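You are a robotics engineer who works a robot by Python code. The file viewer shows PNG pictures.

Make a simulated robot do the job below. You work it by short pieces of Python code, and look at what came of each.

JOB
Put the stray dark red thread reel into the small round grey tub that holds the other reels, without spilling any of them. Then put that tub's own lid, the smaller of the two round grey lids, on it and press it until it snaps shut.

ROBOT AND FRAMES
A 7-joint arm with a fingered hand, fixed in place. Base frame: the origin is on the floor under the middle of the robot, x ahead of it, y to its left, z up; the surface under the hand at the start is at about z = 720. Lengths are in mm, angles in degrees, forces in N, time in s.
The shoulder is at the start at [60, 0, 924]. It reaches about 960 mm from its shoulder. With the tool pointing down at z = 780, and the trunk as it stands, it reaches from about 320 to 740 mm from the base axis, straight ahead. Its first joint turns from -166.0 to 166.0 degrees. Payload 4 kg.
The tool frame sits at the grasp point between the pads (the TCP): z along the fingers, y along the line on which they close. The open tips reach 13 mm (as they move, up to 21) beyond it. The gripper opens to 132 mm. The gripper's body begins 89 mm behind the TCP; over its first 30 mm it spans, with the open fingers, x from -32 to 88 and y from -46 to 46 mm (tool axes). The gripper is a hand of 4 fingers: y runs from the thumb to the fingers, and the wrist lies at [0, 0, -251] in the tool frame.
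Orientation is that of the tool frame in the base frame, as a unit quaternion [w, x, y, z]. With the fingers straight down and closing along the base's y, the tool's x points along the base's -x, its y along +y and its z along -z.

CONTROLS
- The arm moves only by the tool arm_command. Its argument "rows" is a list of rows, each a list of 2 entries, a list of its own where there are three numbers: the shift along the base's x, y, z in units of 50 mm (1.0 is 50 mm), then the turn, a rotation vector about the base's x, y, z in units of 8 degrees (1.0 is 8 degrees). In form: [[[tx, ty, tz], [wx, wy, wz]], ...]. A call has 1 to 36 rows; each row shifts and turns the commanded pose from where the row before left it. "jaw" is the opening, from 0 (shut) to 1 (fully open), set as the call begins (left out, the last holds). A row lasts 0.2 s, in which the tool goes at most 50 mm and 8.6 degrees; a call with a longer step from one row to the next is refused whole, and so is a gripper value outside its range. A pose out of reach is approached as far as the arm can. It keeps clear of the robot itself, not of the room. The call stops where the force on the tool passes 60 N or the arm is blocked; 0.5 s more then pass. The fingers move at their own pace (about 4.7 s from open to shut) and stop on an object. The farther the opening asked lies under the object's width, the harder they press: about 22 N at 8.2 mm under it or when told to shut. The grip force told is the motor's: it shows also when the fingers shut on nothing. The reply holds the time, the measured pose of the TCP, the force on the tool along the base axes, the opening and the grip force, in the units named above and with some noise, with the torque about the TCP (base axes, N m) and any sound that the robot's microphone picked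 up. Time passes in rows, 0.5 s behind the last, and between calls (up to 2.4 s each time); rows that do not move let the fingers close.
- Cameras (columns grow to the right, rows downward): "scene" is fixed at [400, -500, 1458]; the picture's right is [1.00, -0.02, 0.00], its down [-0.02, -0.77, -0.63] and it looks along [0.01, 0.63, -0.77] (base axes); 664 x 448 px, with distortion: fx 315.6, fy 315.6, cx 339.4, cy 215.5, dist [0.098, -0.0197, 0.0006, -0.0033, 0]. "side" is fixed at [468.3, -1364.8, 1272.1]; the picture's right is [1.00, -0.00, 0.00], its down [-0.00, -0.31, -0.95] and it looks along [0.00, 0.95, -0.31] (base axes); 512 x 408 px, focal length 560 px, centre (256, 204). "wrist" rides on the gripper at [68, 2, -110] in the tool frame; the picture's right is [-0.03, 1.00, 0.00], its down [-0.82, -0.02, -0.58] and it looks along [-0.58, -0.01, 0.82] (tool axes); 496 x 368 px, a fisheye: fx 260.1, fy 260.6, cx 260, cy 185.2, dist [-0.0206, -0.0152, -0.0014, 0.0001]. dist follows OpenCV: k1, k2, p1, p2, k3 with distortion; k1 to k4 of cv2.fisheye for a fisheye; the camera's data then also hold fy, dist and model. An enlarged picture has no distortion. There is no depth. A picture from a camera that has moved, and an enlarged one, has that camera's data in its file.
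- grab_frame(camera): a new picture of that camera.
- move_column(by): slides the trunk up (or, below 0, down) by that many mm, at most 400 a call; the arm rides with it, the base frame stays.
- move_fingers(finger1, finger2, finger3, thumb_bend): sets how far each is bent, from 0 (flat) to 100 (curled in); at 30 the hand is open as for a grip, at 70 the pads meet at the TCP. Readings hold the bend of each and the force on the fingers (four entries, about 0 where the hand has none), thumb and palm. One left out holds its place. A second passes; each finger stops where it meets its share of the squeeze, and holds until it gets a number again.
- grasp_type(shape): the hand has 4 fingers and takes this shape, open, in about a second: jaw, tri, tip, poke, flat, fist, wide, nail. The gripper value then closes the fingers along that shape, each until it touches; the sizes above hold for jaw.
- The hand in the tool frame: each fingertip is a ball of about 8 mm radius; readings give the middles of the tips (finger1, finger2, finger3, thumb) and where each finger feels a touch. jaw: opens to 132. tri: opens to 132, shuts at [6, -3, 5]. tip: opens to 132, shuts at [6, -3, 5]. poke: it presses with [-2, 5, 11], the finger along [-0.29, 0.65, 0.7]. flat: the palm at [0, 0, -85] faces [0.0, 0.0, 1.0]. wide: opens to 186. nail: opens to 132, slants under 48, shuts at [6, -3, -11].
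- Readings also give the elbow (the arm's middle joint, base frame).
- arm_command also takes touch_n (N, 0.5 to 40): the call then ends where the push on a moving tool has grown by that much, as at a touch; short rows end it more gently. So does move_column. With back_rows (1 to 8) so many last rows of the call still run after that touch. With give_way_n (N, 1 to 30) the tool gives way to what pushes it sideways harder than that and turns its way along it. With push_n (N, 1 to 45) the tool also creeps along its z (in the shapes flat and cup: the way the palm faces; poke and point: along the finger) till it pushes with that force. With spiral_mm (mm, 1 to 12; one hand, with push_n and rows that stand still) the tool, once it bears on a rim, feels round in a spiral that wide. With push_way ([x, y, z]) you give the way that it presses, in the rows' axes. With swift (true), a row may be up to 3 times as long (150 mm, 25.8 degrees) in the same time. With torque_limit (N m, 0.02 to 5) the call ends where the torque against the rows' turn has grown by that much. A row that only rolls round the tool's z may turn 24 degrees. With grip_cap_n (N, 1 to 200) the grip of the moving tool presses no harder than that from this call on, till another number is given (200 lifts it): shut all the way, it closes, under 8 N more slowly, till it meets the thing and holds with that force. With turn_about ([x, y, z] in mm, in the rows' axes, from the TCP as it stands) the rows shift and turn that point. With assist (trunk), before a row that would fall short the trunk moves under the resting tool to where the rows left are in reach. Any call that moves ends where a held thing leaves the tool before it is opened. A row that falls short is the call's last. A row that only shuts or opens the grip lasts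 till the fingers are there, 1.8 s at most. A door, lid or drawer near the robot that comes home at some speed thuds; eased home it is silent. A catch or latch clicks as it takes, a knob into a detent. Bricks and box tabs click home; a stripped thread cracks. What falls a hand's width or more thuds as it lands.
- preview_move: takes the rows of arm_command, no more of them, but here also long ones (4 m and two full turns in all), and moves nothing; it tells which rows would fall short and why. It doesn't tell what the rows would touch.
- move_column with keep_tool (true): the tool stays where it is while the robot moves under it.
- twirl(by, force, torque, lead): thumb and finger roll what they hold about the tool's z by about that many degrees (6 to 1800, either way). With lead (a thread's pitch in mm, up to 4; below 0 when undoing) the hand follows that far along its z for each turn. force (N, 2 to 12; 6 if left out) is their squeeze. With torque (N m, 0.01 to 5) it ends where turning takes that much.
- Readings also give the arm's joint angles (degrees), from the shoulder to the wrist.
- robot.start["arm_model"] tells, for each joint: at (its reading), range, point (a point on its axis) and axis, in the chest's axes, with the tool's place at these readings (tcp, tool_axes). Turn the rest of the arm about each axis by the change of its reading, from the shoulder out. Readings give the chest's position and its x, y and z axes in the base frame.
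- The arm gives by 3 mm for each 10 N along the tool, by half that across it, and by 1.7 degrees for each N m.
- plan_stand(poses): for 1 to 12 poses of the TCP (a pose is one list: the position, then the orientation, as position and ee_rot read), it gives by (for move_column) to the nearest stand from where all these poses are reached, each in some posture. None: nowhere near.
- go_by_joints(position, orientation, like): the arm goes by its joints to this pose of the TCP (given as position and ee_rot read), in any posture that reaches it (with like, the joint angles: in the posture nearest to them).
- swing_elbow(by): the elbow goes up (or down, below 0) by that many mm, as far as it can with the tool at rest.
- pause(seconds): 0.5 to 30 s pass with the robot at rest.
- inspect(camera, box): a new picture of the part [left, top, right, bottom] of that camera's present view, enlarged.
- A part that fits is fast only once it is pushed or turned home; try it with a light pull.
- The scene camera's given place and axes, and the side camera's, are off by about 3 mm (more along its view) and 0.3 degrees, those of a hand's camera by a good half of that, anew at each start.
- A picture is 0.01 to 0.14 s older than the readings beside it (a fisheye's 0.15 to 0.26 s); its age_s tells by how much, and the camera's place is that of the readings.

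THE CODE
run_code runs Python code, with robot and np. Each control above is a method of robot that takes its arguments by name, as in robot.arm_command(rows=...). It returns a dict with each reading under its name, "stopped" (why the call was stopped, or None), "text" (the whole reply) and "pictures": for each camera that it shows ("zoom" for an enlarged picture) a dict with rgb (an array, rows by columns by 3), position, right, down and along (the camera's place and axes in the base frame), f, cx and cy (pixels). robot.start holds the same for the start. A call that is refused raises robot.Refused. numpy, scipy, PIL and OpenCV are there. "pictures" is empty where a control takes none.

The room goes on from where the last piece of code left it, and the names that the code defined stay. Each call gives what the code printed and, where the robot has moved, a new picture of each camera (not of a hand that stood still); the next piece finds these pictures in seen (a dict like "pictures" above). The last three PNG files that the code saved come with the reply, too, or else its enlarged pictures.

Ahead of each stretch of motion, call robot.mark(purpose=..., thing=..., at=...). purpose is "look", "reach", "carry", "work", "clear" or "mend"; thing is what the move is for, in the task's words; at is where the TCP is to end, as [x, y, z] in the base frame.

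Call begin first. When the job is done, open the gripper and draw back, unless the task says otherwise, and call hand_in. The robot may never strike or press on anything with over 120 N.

Request:
begin()

```text
The code runs in /workdir/runs/start0.
clock: 0.0
position: [450.6, -198.6, 968.6]
ee_rot: [0.0, 0.0, 1.0, 0.0]
ft_force: [0.6, 0.4, -0.7]
torque: [0.02, 0.0, 0.03]
finger_gap: 131.7
gripper_force: 0.0
shape: jaw
bend: [30.0, 30.0, 30.0, 30.0]
finger forces: [0.0, 0.0, 0.0, 0.1, 0.0, 0.0]
fingertips: [[18.1, 74.0, 5.2], [-18.1, 74.0, 5.5], [-18.0, -73.5, 4.8], [17.7, -73.7, 4.8]]
joint angles: [36.2, 11.7, 11.0, 95.1, -2.3, 73.4, -114.7]
elbow: [156.5, -58.1, 1280.3]
trunk travel left (down, up): [-369.0, 221.0]
chest position: [-1.3, 0.2, 923.8]
chest axes: [[1.0, -0.0002, -0.0002], [0.0002, 1.0, 0.0], [0.0002, 0.0, 1.0]]
at 0 s; pictures: scene, wrist, side
```

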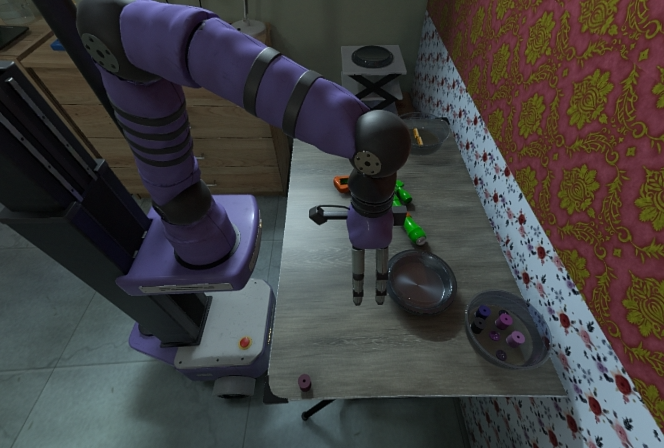

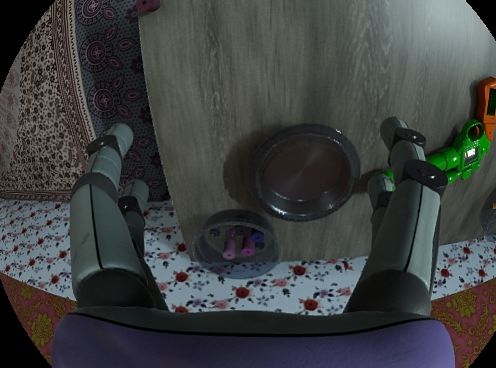

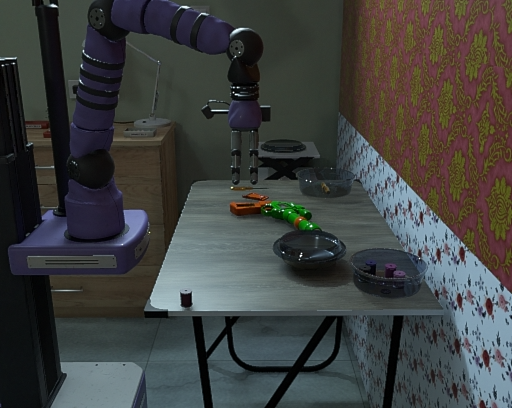

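```python
from PIL import Image
print(robot.start.keys())
print(robot.start['arm_model'])
r=robot.inspect(camera='scene', box=[370,230,570,380]); z1=r['pictures']['zoom']; print({k:v for k,v in z1.items() if k!='rgb'}, z1['rgb'].shape)
r=robot.inspect(camera='side', box=[260,210,440,320]); z2=r['pictures']['zoom']; print({k:v for k,v in z2.items() if k!='rgb'}, z2['rgb'].shape)
r=robot.inspect(camera='wrist', box=[170,110,380,290]); z3=r['pictures']['zoom']; print({k:v for k,v in z3.items() if k!='rgb'}, z3['rgb'].shape)
```

```text
dict_keys(['stopped', 'text', 'clock', 'position', 'ee_rot', 'ft_force', 'torque', 'finger_gap', 'gripper_force', 'shape', 'bend', 'finger forces', 'fingertips', 'joint angles', 'elbow', 'trunk travel left (down, up)', 'chest position', 'chest axes', 'pictures', 'arm_model'])
{'at': [36.2, 11.66, 11.02, 95.13, -2.31, 73.44, -114.72], 'range': [[-164.0, 164.0], [-84.0, 118.0], [-147.0, 147.0], [2.0, 147.0], [-164.0, 164.0], [-115.0, 115.0], [-172.0, 172.0]], 'point': [[59.9, 0.0, -165.4], [59.9, 0.0, 0.2], [77.9, -13.2, 108.8], [153.4, -59.6, 354.8], [254.5, -107.9, 360.6], [450.1, -198.0, 296.6], [450.1, -198.0, 226.6]], 'axis': [[0.0002, 0.0, -1.0], [0.5906, 0.807, 0.0001], [0.1629, -0.1193, 0.9794], [0.4285, 0.9027, 0.0387], [0.8706, -0.4011, -0.2849], [0.4184, 0.9082, 0.0], [0.0001, -0.0001, -1.0]], 'slides': [False, False, False, False, False, False, False], 'tcp': [450.2, -198.0, 45.2], 'tool_axes': [[-1.0, 0.0003, -0.0001], [0.0003, 1.0, -0.0001], [0.0001, -0.0001, -1.0]]}
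{'position': array([ 400., -500., 1458.]), 'right': array([ 0.9998, -0.0207,  0.    ]), 'down': array([-0.016 , -0.7725, -0.6348]), 'along': array([ 0.0131,  0.6346, -0.7727]), 'f': 961.7, 'cx': -52.8, 'cy': -42.2, 'age_s': 0.068} (447, 664, 3)
{'position': array([  468.3, -1364.8,  1272.1]), 'right': array([ 1.    , -0.0045,  0.    ]), 'down': array([-0.0014, -0.3097, -0.9508]), 'along': array([ 0.0043,  0.9508, -0.3097]), 'f': 1594.3, 'cx': -11.4, 'cy': 30.5, 'age_s': 0.076} (408, 512, 3)
{'position': array([ 382.8, -196.2, 1077.7]), 'right': array([ 0.0249,  0.9997, -0.0012]), 'down': array([ 0.8165, -0.0197,  0.5769]), 'along': array([ 0.5767, -0.0154, -0.8168]), 'f': 538.1, 'cx': 207.4, 'cy': 209.2, 'age_s': 0.191} (496, 496, 3)
at 0 s; pictures: 002_zoom.png, 003_zoom.png, 004_zoom.png
```

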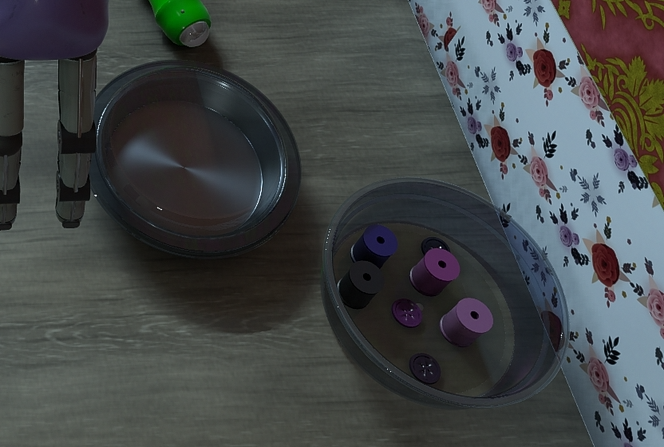

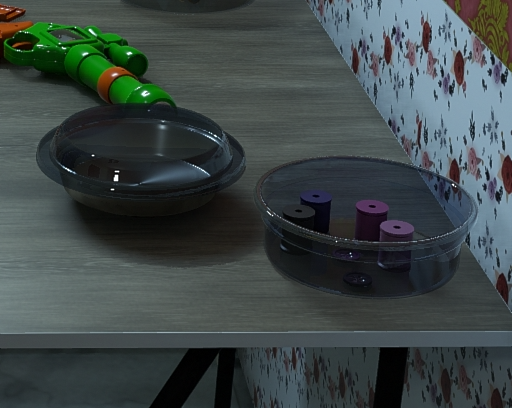

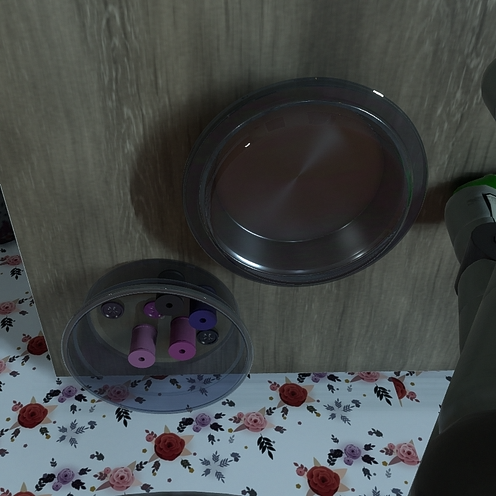

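```python
import cv2
def zoom(cam, box, name=None, gain=1.0, up=1.0, gamma=0.7):
    r=robot.inspect(camera=cam, box=box); z=r['pictures']['zoom']
    if name: save(z,name,gain,up,gamma)
    return z
def save(z,name,gain=1.0,up=1.0,gamma=0.7):
    im=z['rgb'].astype(float)/255
    im=np.clip((im*gain)**gamma,0,1)
    im=(im*255).astype(np.uint8)
    if up!=1: im=cv2.resize(im,None,fx=up,fy=up,interpolation=cv2.INTER_CUBIC)
    Image.fromarray(im).save(name)
def info(z): print({k:v for k,v in z.items() if k!='rgb'}, z['rgb'].shape)
zs_lid=zoom('side',[266,215,352,284],'a.png',1.3,2); info(zs_lid)
zc_lid=zoom('scene',[366,245,476,320],'b.png',1.3,2); info(zc_lid)
zs_tub=zoom('side',[346,238,432,306],'c.png',1.3,2); info(zs_tub)
```

```text
{'position': array([  468.3, -1364.8,  1272.1]), 'right': array([ 1.    , -0.0045,  0.    ]), 'down': array([-0.0014, -0.3097, -0.9508]), 'along': array([ 0.0043,  0.9508, -0.3097]), 'f': 3314.2, 'cx': -57.4, 'cy': -65.0, 'age_s': 0.076} (408, 512, 3)
{'position': array([ 400., -500., 1458.]), 'right': array([ 0.9998, -0.0207,  0.    ]), 'down': array([-0.016 , -0.7725, -0.6348]), 'along': array([ 0.0131,  0.6346, -0.7727]), 'f': 1897.6, 'cx': -152.8, 'cy': -174.6, 'age_s': 0.068} (447, 664, 3)
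{'position': array([  468.3, -1364.8,  1272.1]), 'right': array([ 1.    , -0.0045,  0.    ]), 'down': array([-0.0014, -0.3097, -0.9508]), 'along': array([ 0.0043,  0.9508, -0.3097]), 'f': 3336.8, 'cx': -535.8, 'cy': -200.8, 'age_s': 0.076} (408, 512, 3)
at 0 s; pictures: a.png, b.png, c.png
```

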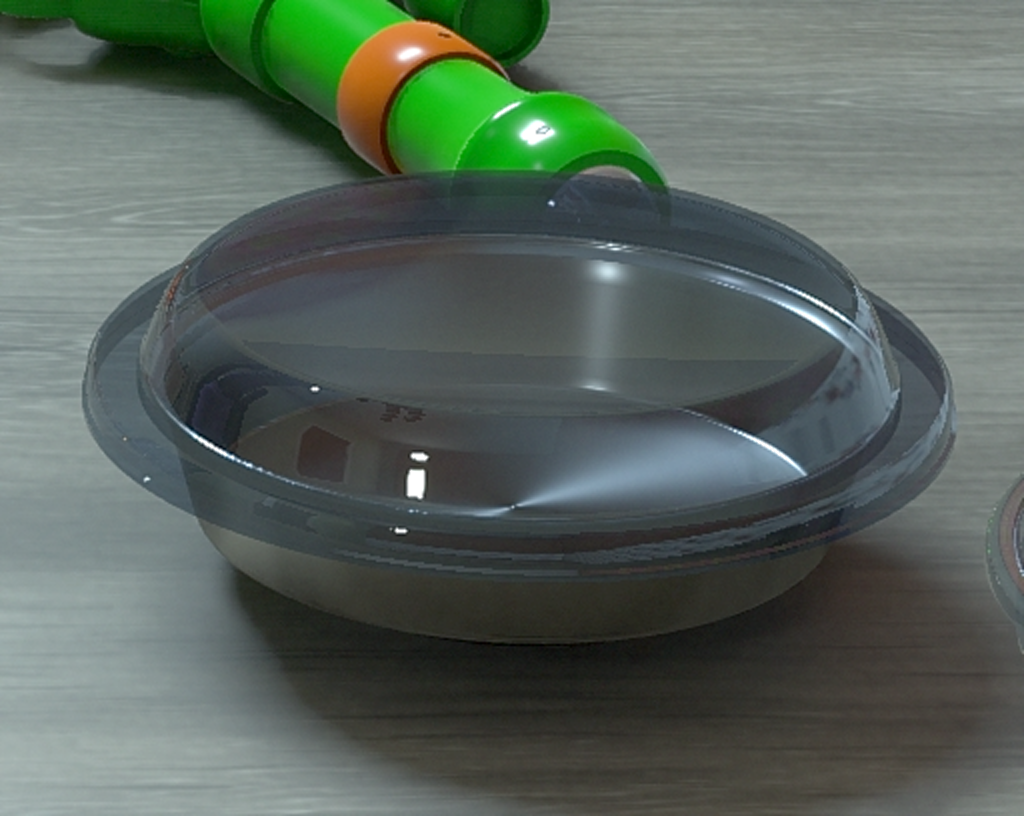

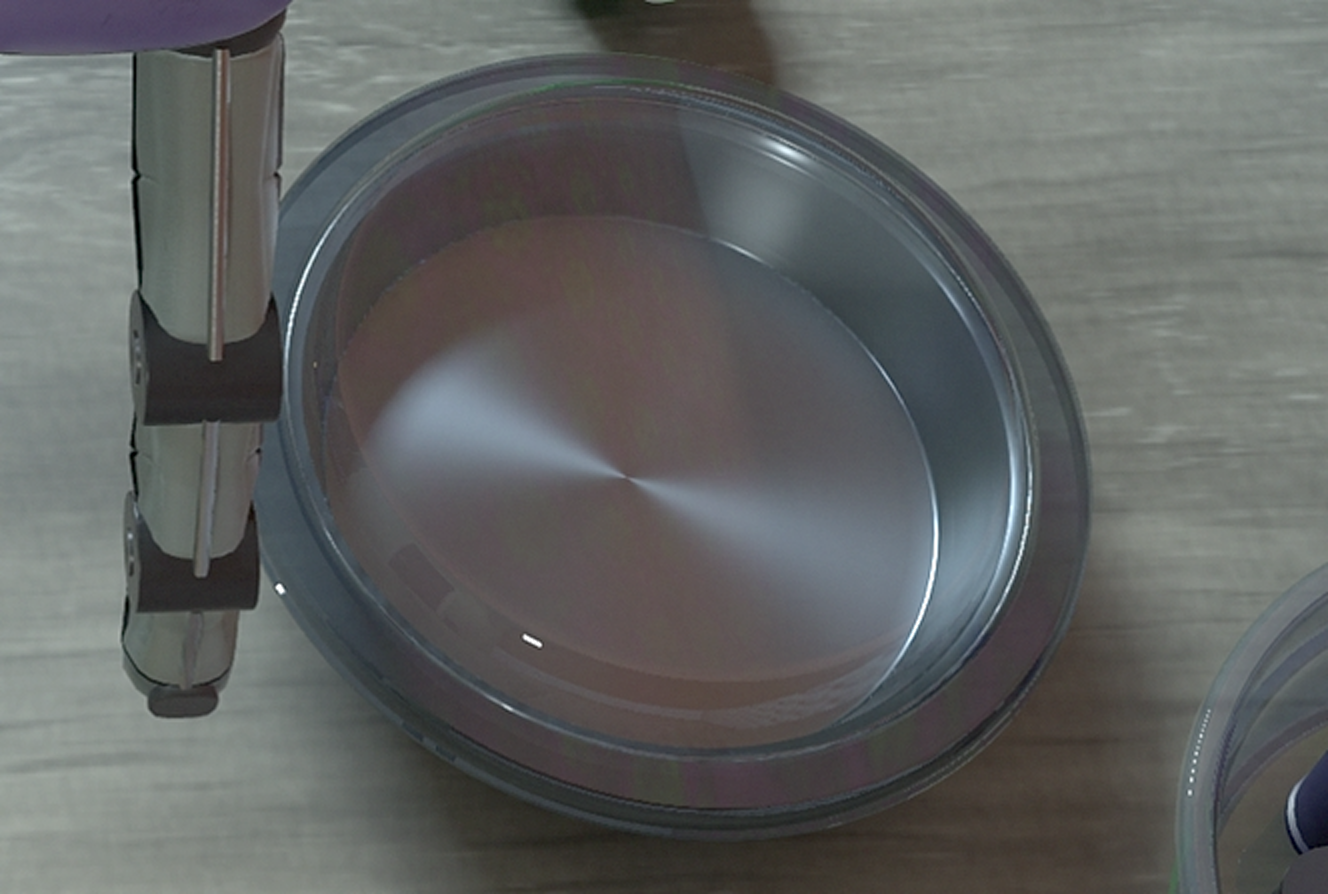

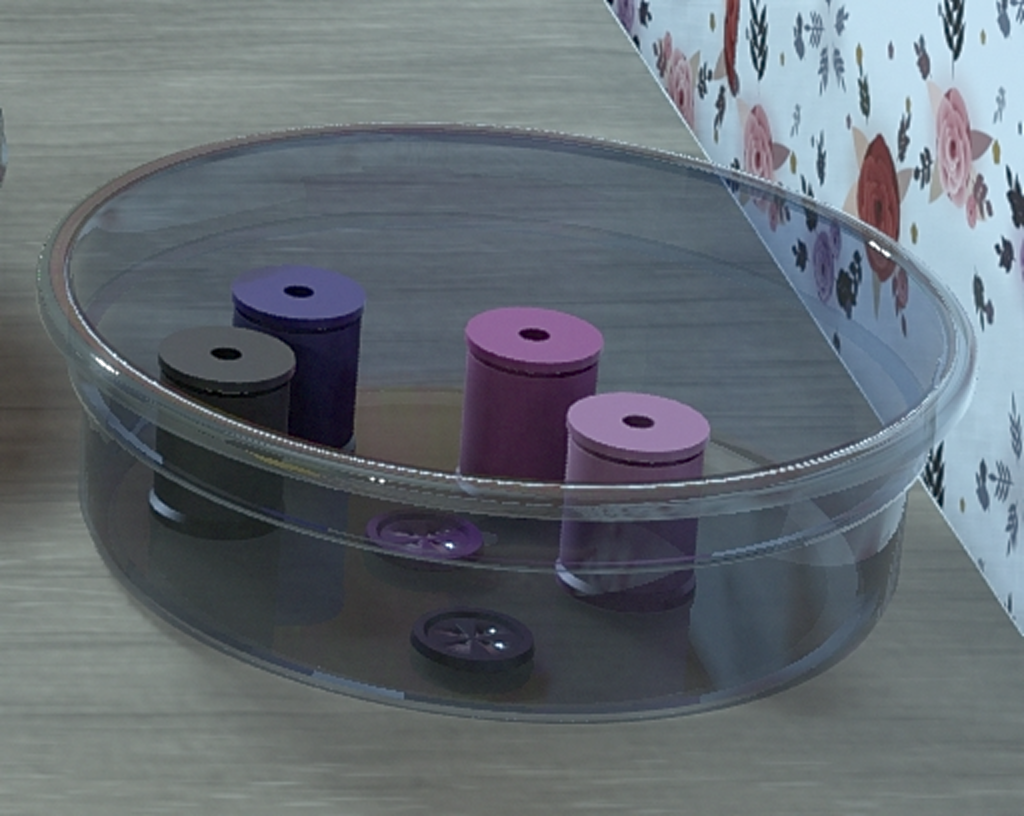

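```python
zs_far=zoom('side',[250,125,360,210],'a.png',1.3,2); info(zs_far)
zc_far=zoom('scene',[325,35,435,110],'b.png',1.3,2); info(zc_far)
zs_reel=zoom('side',[143,265,229,333],'c.png',1.3,2); info(zs_reel)
```

```text
{'position': array([  468.3, -1364.8,  1272.1]), 'right': array([ 1.    , -0.0045,  0.    ]), 'down': array([-0.0014, -0.3097, -0.9508]), 'along': array([ 0.0043,  0.9508, -0.3097]), 'f': 2608.8, 'cx': 27.9, 'cy': 373.9, 'age_s': 0.076} (408, 512, 3)
{'position': array([ 400., -500., 1458.]), 'right': array([ 0.9998, -0.0207,  0.    ]), 'down': array([-0.016 , -0.7725, -0.6348]), 'along': array([ 0.0131,  0.6346, -0.7727]), 'f': 1932.1, 'cx': 86.5, 'cy': 1078.7, 'age_s': 0.068} (447, 664, 3)
{'position': array([  468.3, -1364.8,  1272.1]), 'right': array([ 1.    , -0.0045,  0.    ]), 'down': array([-0.0014, -0.3097, -0.9508]), 'along': array([ 0.0043,  0.9508, -0.3097]), 'f': 3336.8, 'cx': 672.7, 'cy': -361.6, 'age_s': 0.076} (408, 512, 3)
at 0 s; pictures: a.png, b.png, c.png
```

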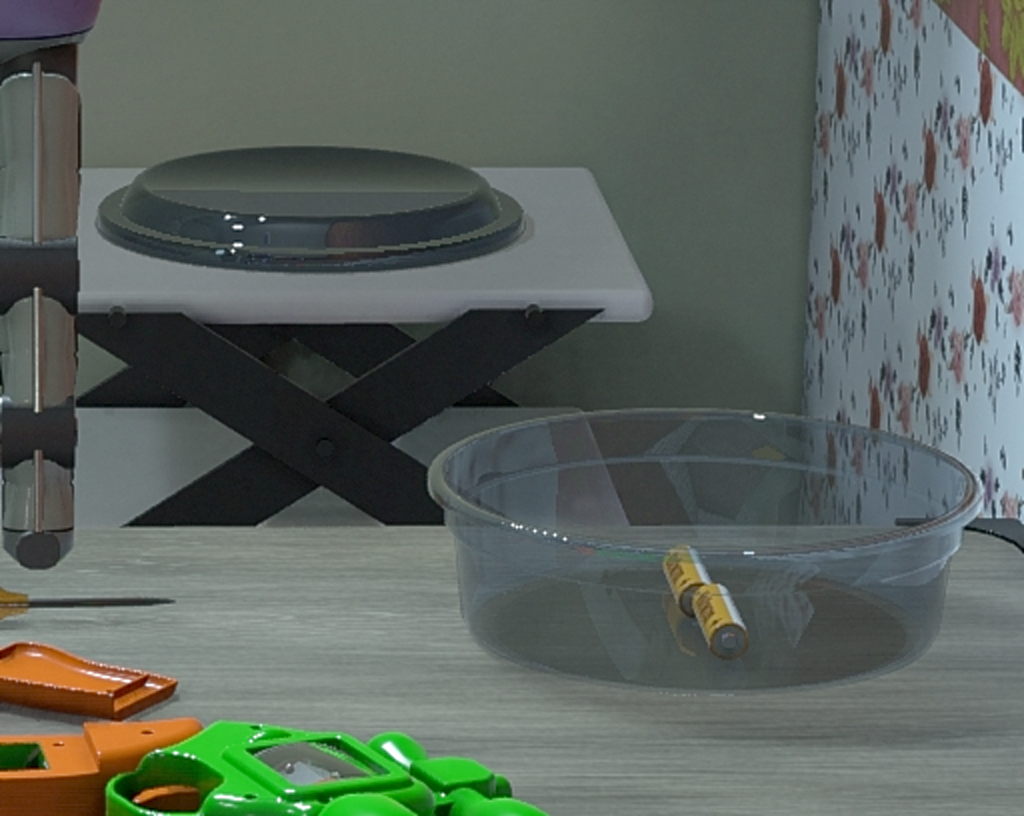

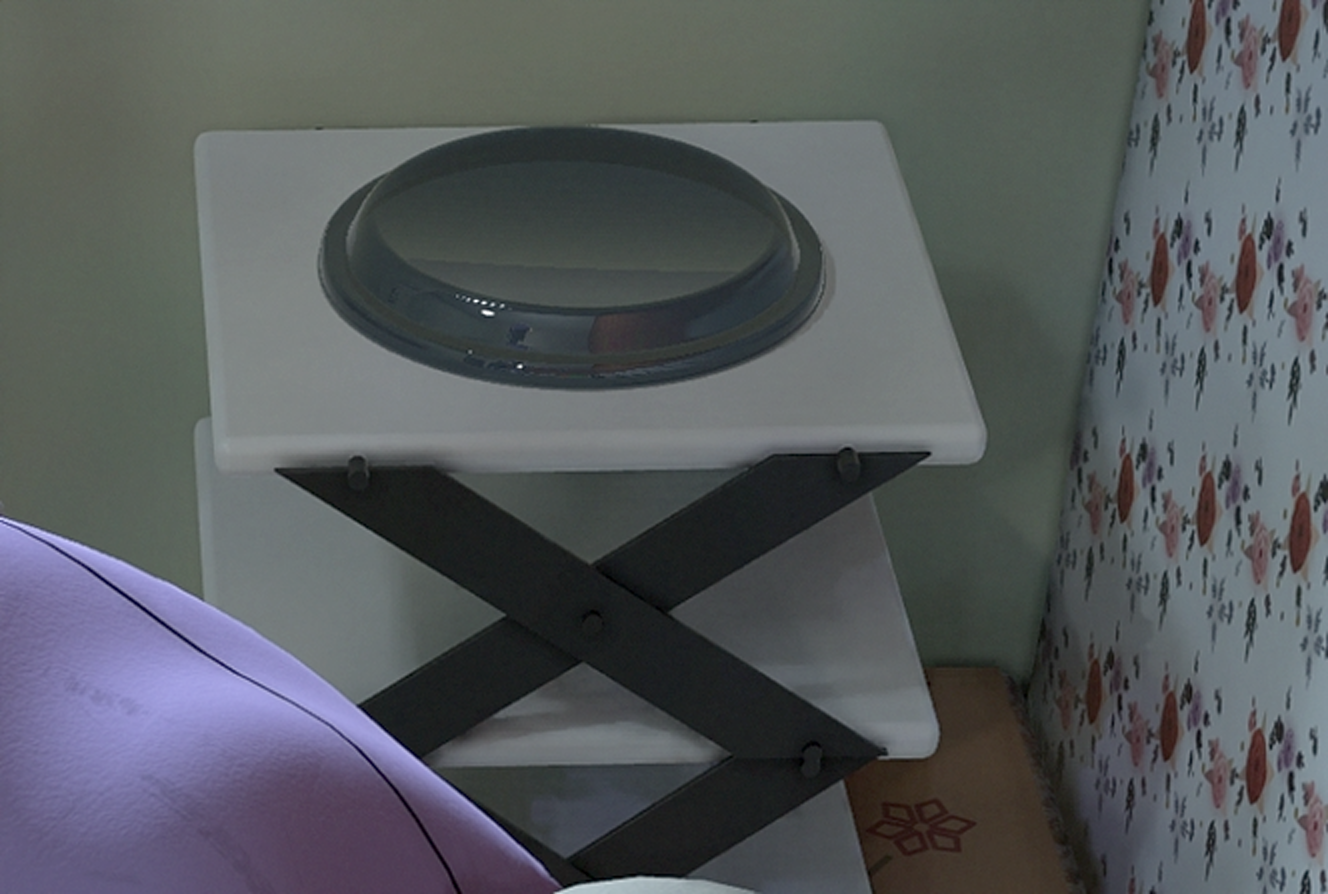

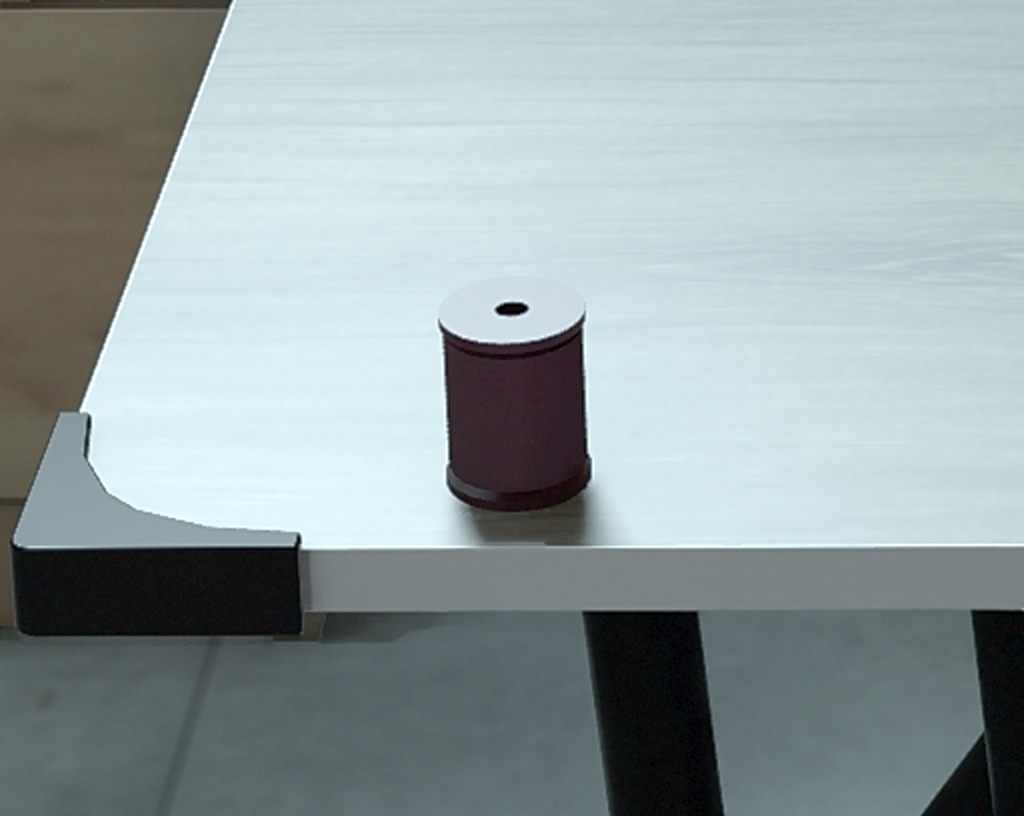

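```python
zc_reel=zoom('scene',[250,345,360,420],'a.png',1.3,2); info(zc_reel)
zc_tub=zoom('scene',[445,285,570,372],'b.png',1.3,2); info(zc_tub)
zw_lid=zoom('wrist',[240,110,370,235],'c.png',1.5,2); info(zw_lid)
```

```text
{'position': array([ 400., -500., 1458.]), 'right': array([ 0.9998, -0.0207,  0.    ]), 'down': array([-0.016 , -0.7725, -0.6348]), 'along': array([ 0.0131,  0.6346, -0.7727]), 'f': 1949.4, 'cx': 537.5, 'cy': -776.3, 'age_s': 0.068} (447, 664, 3)
{'position': array([ 400., -500., 1458.]), 'right': array([ 0.9998, -0.0207,  0.    ]), 'down': array([-0.016 , -0.7725, -0.6348]), 'along': array([ 0.0131,  0.6346, -0.7727]), 'f': 1650.8, 'cx': -517.2, 'cy': -348.4, 'age_s': 0.068} (447, 664, 3)
{'position': array([ 382.8, -196.2, 1077.7]), 'right': array([ 0.0249,  0.9997, -0.0012]), 'down': array([ 0.8165, -0.0197,  0.5769]), 'along': array([ 0.5767, -0.0154, -0.8168]), 'f': 905.8, 'cx': 71.9, 'cy': 298.5, 'age_s': 0.191} (496, 496, 3)
at 0 s; pictures: a.png, b.png, c.png
```

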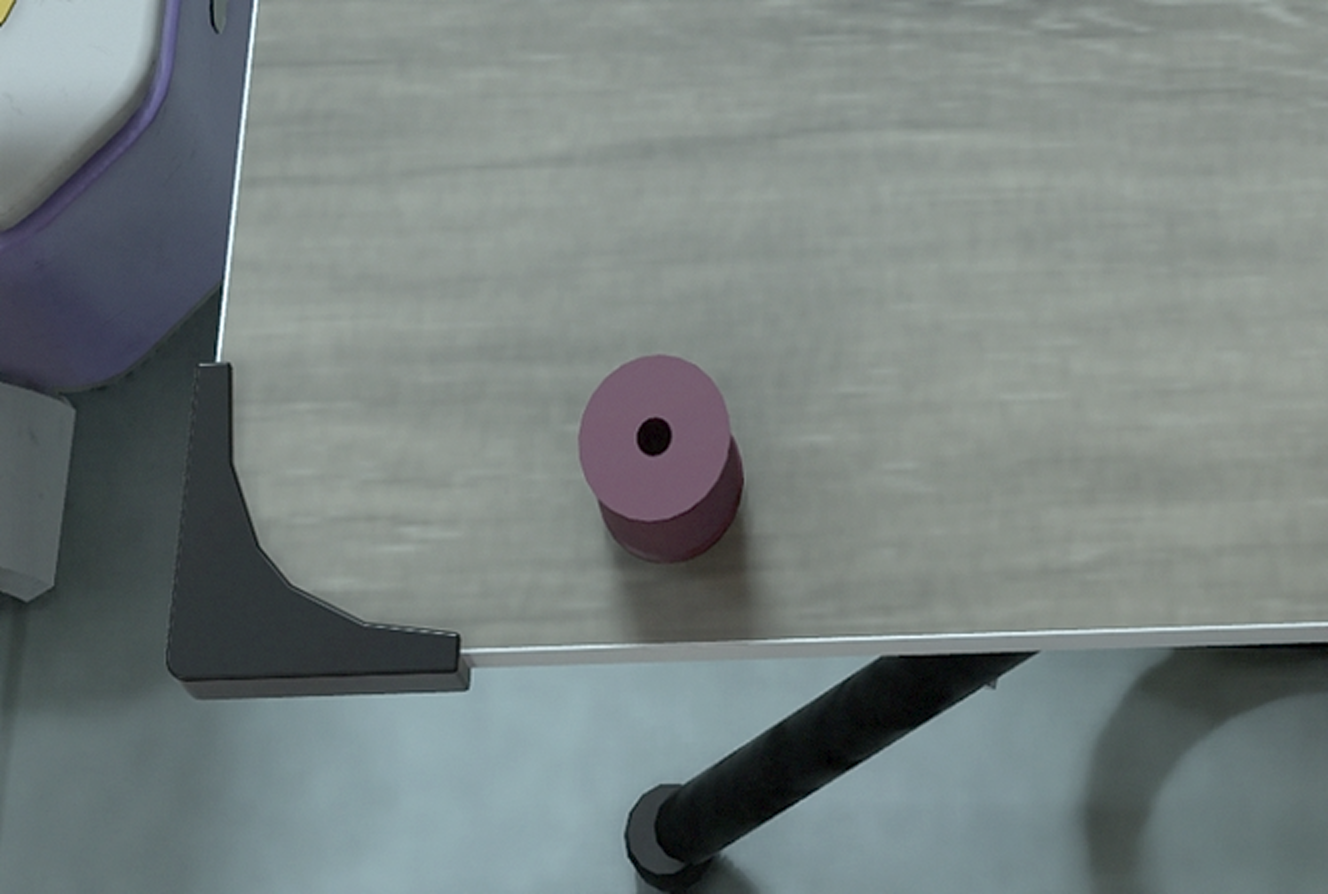

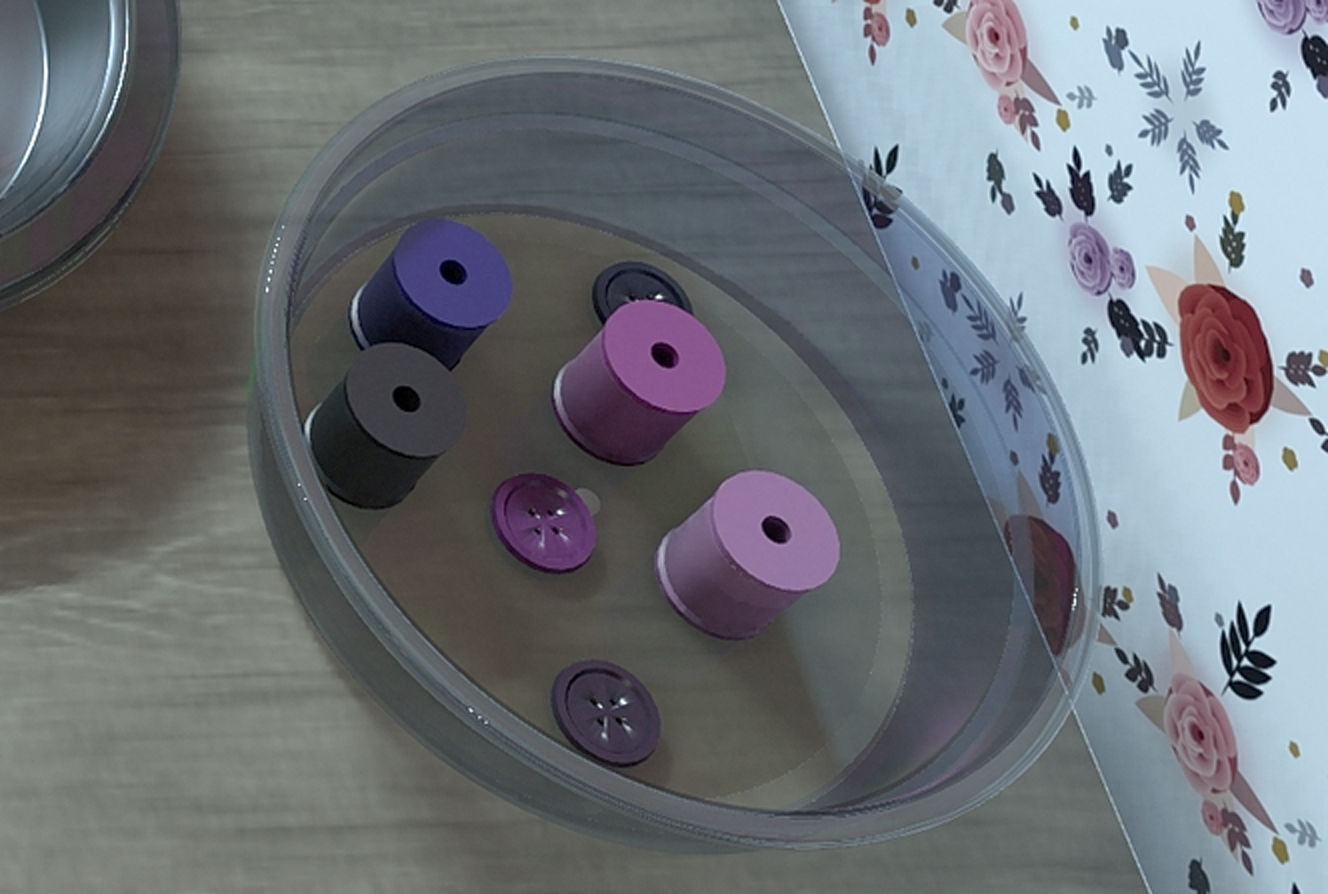

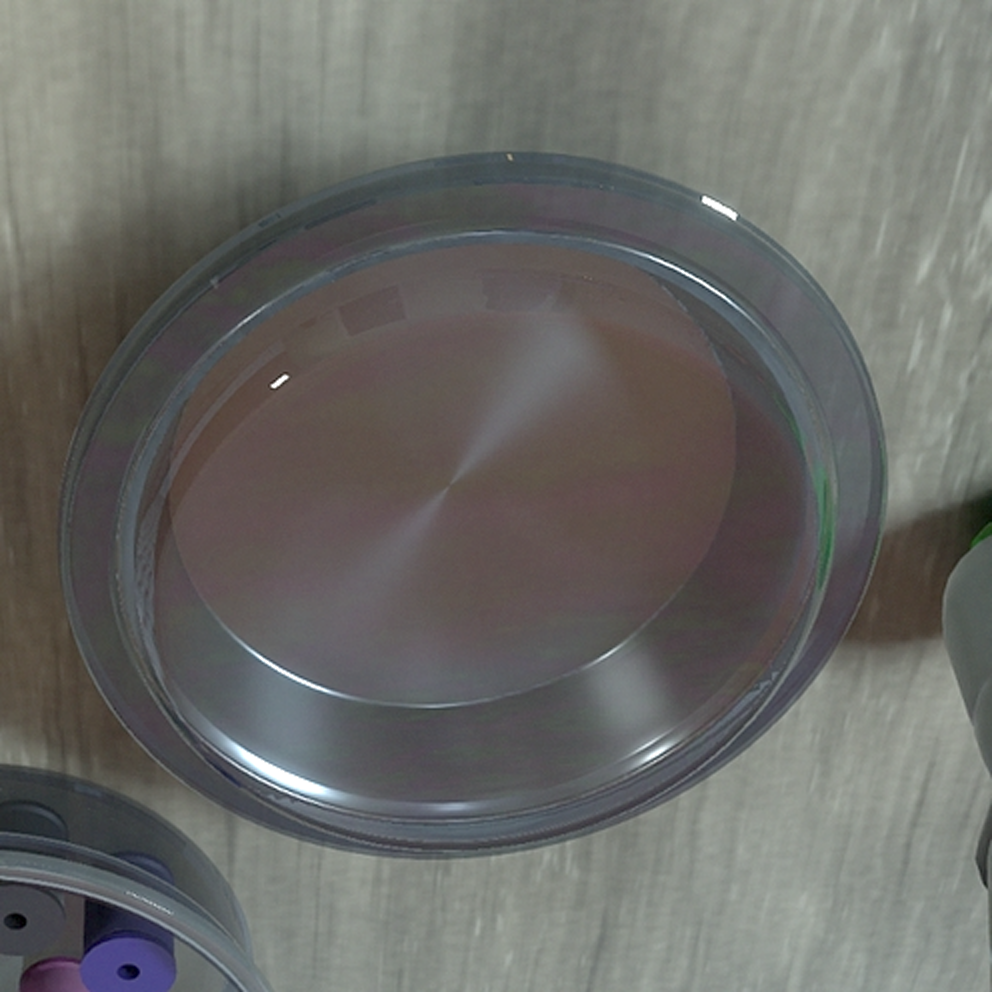

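```python
from scipy.optimize import least_squares
from scipy.spatial.transform import Rotation as Rot
def ray(z,u,v,up=2):
    u=(u+0.5)/up-0.5; v=(v+0.5)/up-0.5
    d=np.array(z['along'])+np.array(z['right'])*(u-z['cx'])/z['f']+np.array(z['down'])*(v-z['cy'])/z['f']
    return np.array(z['position'],float), d/np.linalg.norm(d)
def proj(z,P,up=2):
    P=np.atleast_2d(P)-np.array(z['position'])
    w=P@np.array(z['along'])
    u=z['cx']+z['f']*(P@np.array(z['right']))/w; v=z['cy']+z['f']*(P@np.array(z['down']))/w
    return np.stack([(u+0.5)*up-0.5,(v+0.5)*up-0.5],1)
def tri(*rays):
    A=np.zeros((3,3));b=np.zeros(3)
    for o,d in rays:
        M=np.eye(3)-np.outer(d,d);A+=M;b+=M@o
    p=np.linalg.solve(A,b)
    return p.round(1),[round(float(np.linalg.norm(np.cross(p-o,d))),1) for o,d in rays]
def onz(z,u,v,h,up=2):
    o,d=ray(z,u,v,up); return o+d*(h-o[2])/d[2]
print('reel top',tri(ray(zs_reel,512,309),ray(zc_reel,654,437)))
print('blue',tri(ray(zs_tub,298,291),ray(zc_tub,453,272)))
print('black',tri(ray(zs_tub,226,353),ray(zc_tub,406,399)))
print('mag',tri(ray(zs_tub,534,334),ray(zc_tub,664,355)))
print('pink',tri(ray(zs_tub,638,421),ray(zc_tub,776,530)))
print('btn1',tri(ray(zs_tub,425,537),ray(zc_tub,545,523)))
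print('btn2',tri(ray(zs_tub,473,638),ray(zc_tub,607,713)))
print('dish centre',tri(ray(zs_lid,515,507),ray(zc_lid,629,478),ray(zw_lid,450,484)))
print('table corner piece', tri(ray(zs_reel,300,546),ray(zc_reel,460,668)))
def fitcirc(obs,x0):
    def res(p):
        out=[]
        for z,pts in obs:
            for u,v in pts:
                q=onz(z,u,v,p[2]); o,d=ray(z,u,v)
                rad=(q[:2]-p[:2]); n=rad/np.linalg.norm(rad)
                # scale into distance normal to the ray
                t=np.array([-n[1],n[0],0]); m=np.cross(t,d); m/=np.linalg.norm(m)
                out.append((np.linalg.norm(rad)-p[3])*abs(m[:2]@n))
        return np.array(out)
    s=least_squares(res,x0); return s.x.round(1), res(s.x).round(1)
print('tub outer rim',fitcirc([(zs_tub,[(38,280),(420,123),(978,362),(150,162),(800,185)]),(zc_tub,[(255,330),(550,57),(1103,560),(820,848),(330,140),(900,188),(1030,335),(1040,745),(480,735),(310,525)])],[780,-300,775,85]))
print('tub inner rim',fitcirc([(zs_tub,[(70,275),(420,135),(945,350),(560,481),(250,430)]),(zc_tub,[(287,340),(550,72),(800,812),(480,682),(330,500)])],[780,-300,775,85]))
print('lid outer',fitcirc([(zs_lid,[(82,395),(957,420),(520,582),(200,515),(850,530)]),(zc_lid,[(1090,490),(610,53),(740,838),(400,115),(950,205),(980,735),(400,725)]),(zw_lid,[(60,530),(887,490),(520,151),(420,858),(200,268),(780,248),(780,700),(160,770)])],[600,-150,750,85]))
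print('far lid',fitcirc([(zs_far,[(97,220),(526,222),(310,271)]),(zc_far,[(318,262),(826,262),(575,390)])],[560,700,850,100]))
```

```text
reel top (array([ 332.9, -344.8,  756.5]), [1.1, 1.1])
blue (array([ 733. , -209.4,  758.6]), [1.4, 1.4])
black (array([ 714.1, -237.6,  758.7]), [1.4, 1.4])
mag (array([ 773. , -229.1,  758.7]), [1.4, 1.4])
pink (array([ 783.1, -267. ,  758.8]), [1.6, 1.6])
btn1 (array([ 749.3, -254.7,  729.7]), [1.5, 1.5])
btn2 (array([ 749.4, -294.5,  729.4]), [1.7, 1.7])
dish centre (array([ 600.4, -133.4,  734.1]), [1.6, 2.7, 3.6])
table corner piece (array([ 299.7, -372.5,  726.8]), [1.1, 1.1])
tub outer rim (array([ 761.4, -249.4,  775.1,   83.8]), array([ 1.4, -0.9, -1.7, -0.6, -0.1, -0.1, -0.5,  0.7, -0.3, -0.7,  1.5,
        1.4, -0.6,  1. , -0.6]))
tub inner rim (array([ 761.6, -247.2,  773.3,   77.5]), array([ 1.4, -0.1, -0.8, -0.2,  1.4, -1.2,  0.6,  1.2, -1. , -1. ]))
lid outer (array([ 600.5, -133.3,  758.1,   87.6]), array([-0.4, -0. , -0.3, -0.8, -1.2,  2.5,  2.3,  0. , -3.2,  2.5, -0.6,
       -1.5, -0.8, -0.6,  3. , -0.9,  1.3,  1. , -3.5, -0. ]))
far lid (array([  436.2, -1151.7,  1397.6,   781.2]), array([ 2.1,  1.8, -3.7,  1.5,  1.2, -2.5]))
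at 0 s; pictures: none, as the robot has not moved
```

```python
p,e=tri(ray(zs_far,311,224),ray(zc_far,572,268)); print('far lid',p,e, 'diam', 429/2/zs_far['f']*((p-zs_far['position'])@zs_far['along']))
print('btn3',onz(zc_tub,642,305,729.5))
print('table far edge',onz(zc_tub,778,0,725),onz(zc_tub,1148,890,725),onz(zs_tub,606,0,725),onz(zs_tub,1022,635,725))
zs_hand=zoom('side',[202,122,288,190],'a.png',1.3,2)
zc_hand=zoom('scene',[315,240,425,314],'b.png',1.3,2)
save(robot.grab_frame(camera='wrist')['pictures']['wrist'],'c.png',1.3,2.5)
R0=Rot.from_quat([0,1,0,0])  # x,y,z,w
def ori(yaw,tilt):
    # tool z leans away from the robot (along azimuth yaw) by tilt
    return Rot.from_euler('z',yaw,degrees=True)*Rot.from_euler('y',-tilt,degrees=True)*R0
def wq(R):
    q=R.as_quat(); return [float(q[3]),float(q[0]),float(q[1]),float(q[2])]
print(ori(0,20).as_matrix().round(2))
for P,yaw in [([761,-248,775],-19.5),([812,-240,752],-17),([722,-278,752],-22)]:
    for t in [0,10,13,16,20,25,30]:
        try:
            r=robot.plan_stand(poses=[P+wq(ori(yaw,t))]); print(P,t,r['text'][:150].replace('\n',' | '))
        except Exception as ex: print(P,t,ex)
```

```text
far lid [ 596.9 1073.6  739.1] [3.8, 3.8] diam 204.2431539788408
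btn3 [ 789.26108118 -205.79018051  729.5       ]
table far edge [ 851.49438199 -127.81397774  725.        ] [ 853.07840357 -330.12379846  725.        ] [849.37251586  23.74224201 725.        ] [ 848.39990367 -286.53933404  725.        ]
[[-0.94  0.    0.34]
 [ 0.    1.    0.  ]
 [-0.34  0.   -0.94]]
[761, -248, 775] 0 by: None
[761, -248, 775] 10 by: None
[761, -248, 775] 13 by: None
[761, -248, 775] 16 by: None
[761, -248, 775] 20 by: 0.0
[761, -248, 775] 25 by: 0.0
[761, -248, 775] 30 by: 0.0
[812, -240, 752] 0 by: None
[812, -240, 752] 10 by: None
[812, -240, 752] 13 by: None
[812, -240, 752] 16 by: None
[812, -240, 752] 20 by: None
[812, -240, 752] 25 by: None
[812, -240, 752] 30 by: 0.0
[722, -278, 752] 0 by: None
[722, -278, 752] 10 by: None
[722, -278, 752] 13 by: 0.0
[722, -278, 752] 16 by: 0.0
[722, -278, 752] 20 by: 0.0
[722, -278, 752] 25 by: 0.0
[722, -278, 752] 30 by: 0.0
at 0 s; pictures: scene, wrist, side, a.png, b.png, c.png
```

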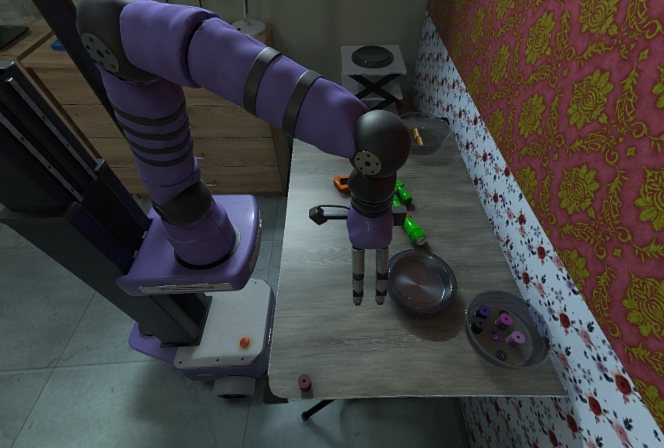

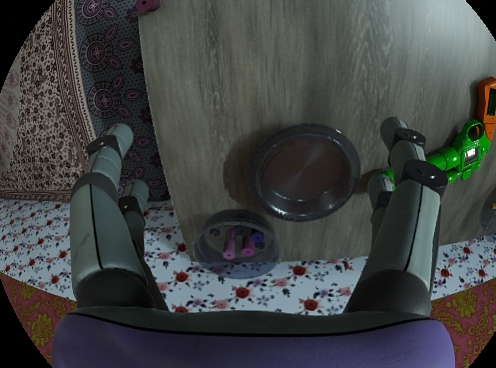

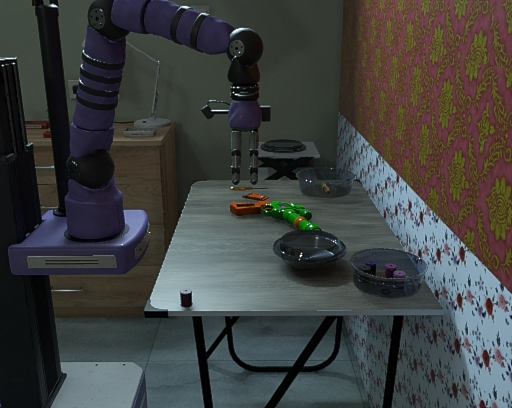

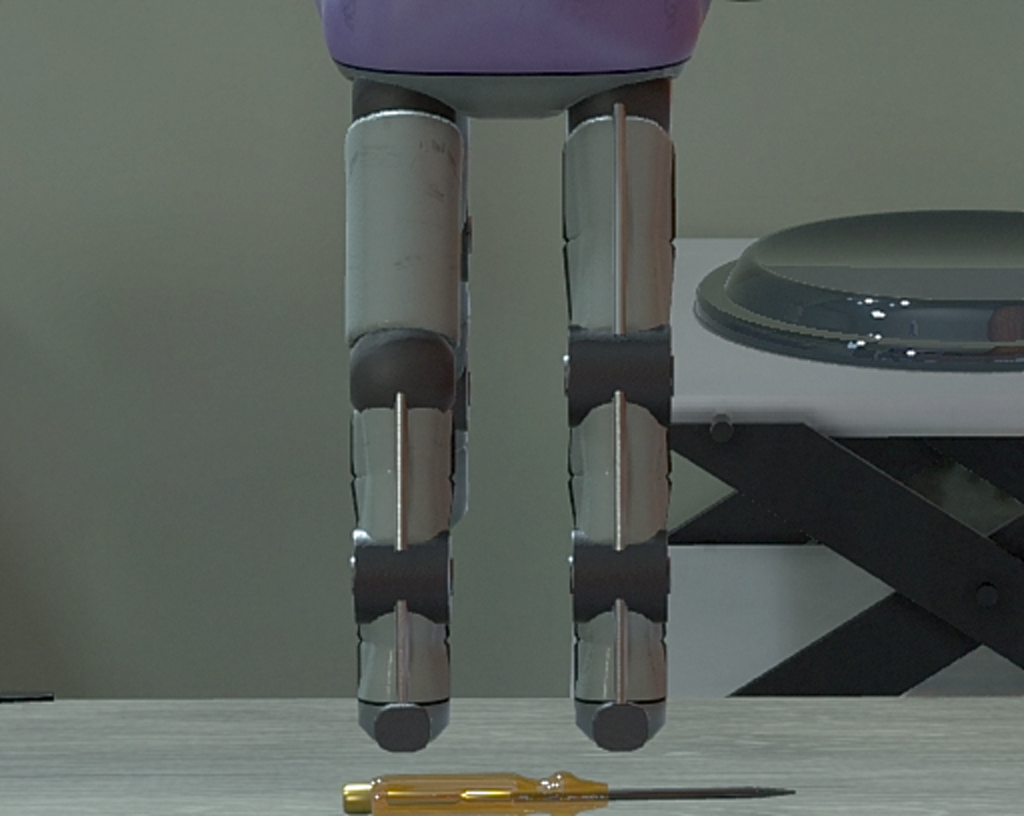

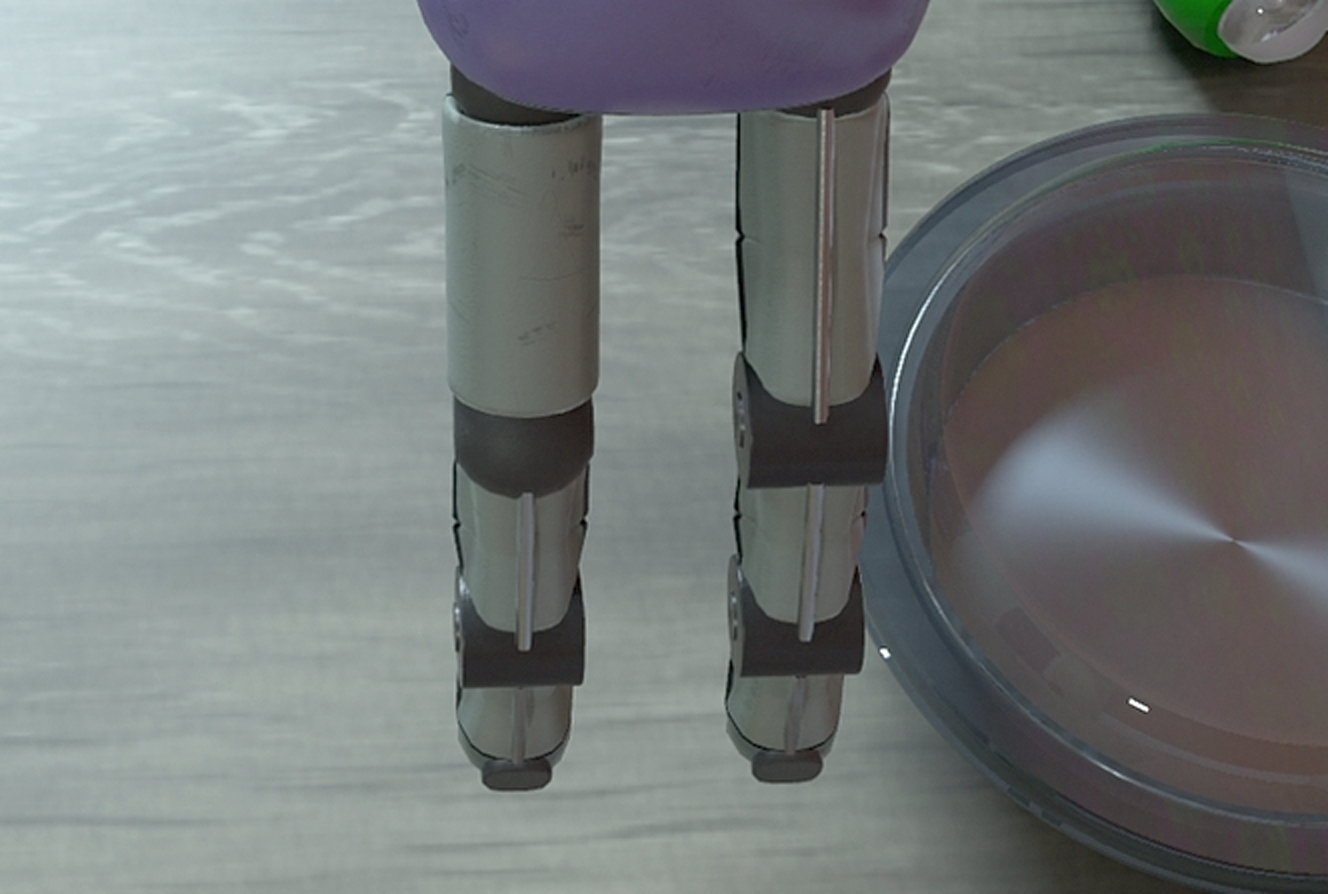

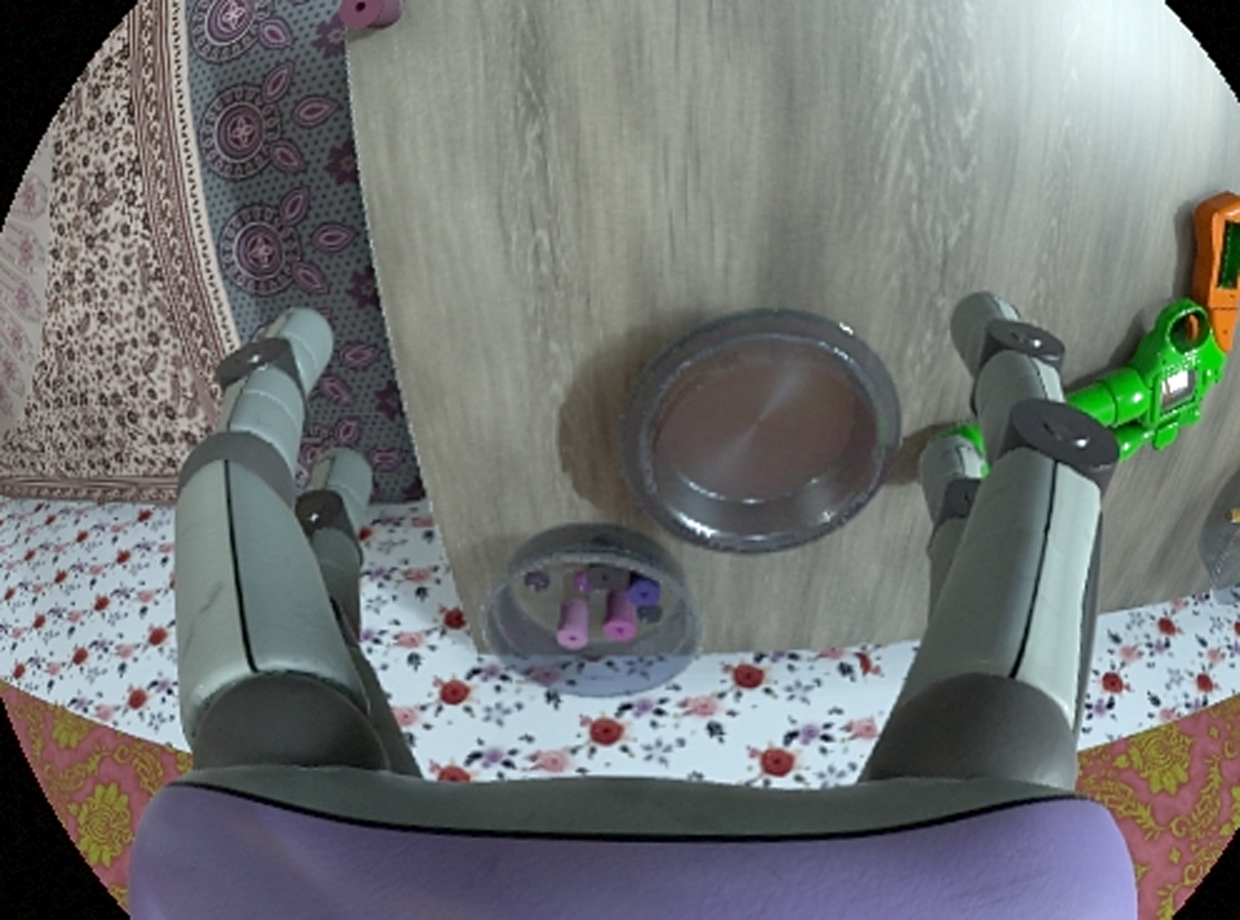

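```python
zw_tub=zoom('wrist',[190,195,285,290],'a.png',1.6,2); info(zw_tub)
zw_reel=zoom('wrist',[110,0,194,62],'b.png',1.6,2); info(zw_reel)
r=robot.grab_frame(camera='side'); print(r['text'])
P0=np.array(robot.start['position'])
tips=P0+R0.apply(np.array(robot.start['fingertips']))
print(proj(zs_hand,tips).round(0)); print(proj(zc_hand,tips).round(0))
info(zs_hand);info(zc_hand)
```

```text
{'position': array([ 382.8, -196.2, 1077.7]), 'right': array([ 0.0249,  0.9997, -0.0012]), 'down': array([ 0.8165, -0.0197,  0.5769]), 'along': array([ 0.5767, -0.0154, -0.8168]), 'f': 1232.7, 'cx': 365.8, 'cy': -46.4, 'age_s': 0.191} (496, 496, 3)
{'position': array([ 382.8, -196.2, 1077.7]), 'right': array([ 0.0249,  0.9997, -0.0012]), 'down': array([ 0.8165, -0.0197,  0.5769]), 'along': array([ 0.5767, -0.0154, -0.8168]), 'f': 843.3, 'cx': 735.0, 'cy': 923.8, 'age_s': 0.191} (496, 496, 3)
taken
[[427. 506.]
 [616. 507.]
 [616. 714.]
 [406. 714.]]
[[ 448. -147.]
 [ 671. -149.]
 [ 759.  699.]
 [ 500.  706.]]
{'position': array([  468.3, -1364.8,  1272.1]), 'right': array([ 1.    , -0.0045,  0.    ]), 'down': array([-0.0014, -0.3097, -0.9508]), 'along': array([ 0.0043,  0.9508, -0.3097]), 'f': 3336.8, 'cx': 321.5, 'cy': 489.8, 'age_s': 0.076} (408, 512, 3)
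{'position': array([ 400., -500., 1458.]), 'right': array([ 0.9998, -0.0207,  0.    ]), 'down': array([-0.016 , -0.7725, -0.6348]), 'along': array([ 0.0131,  0.6346, -0.7727]), 'f': 1912.4, 'cx': 147.6, 'cy': -145.9, 'age_s': 0.068} (447, 664, 3)
at 0 s; pictures: a.png, b.png
```

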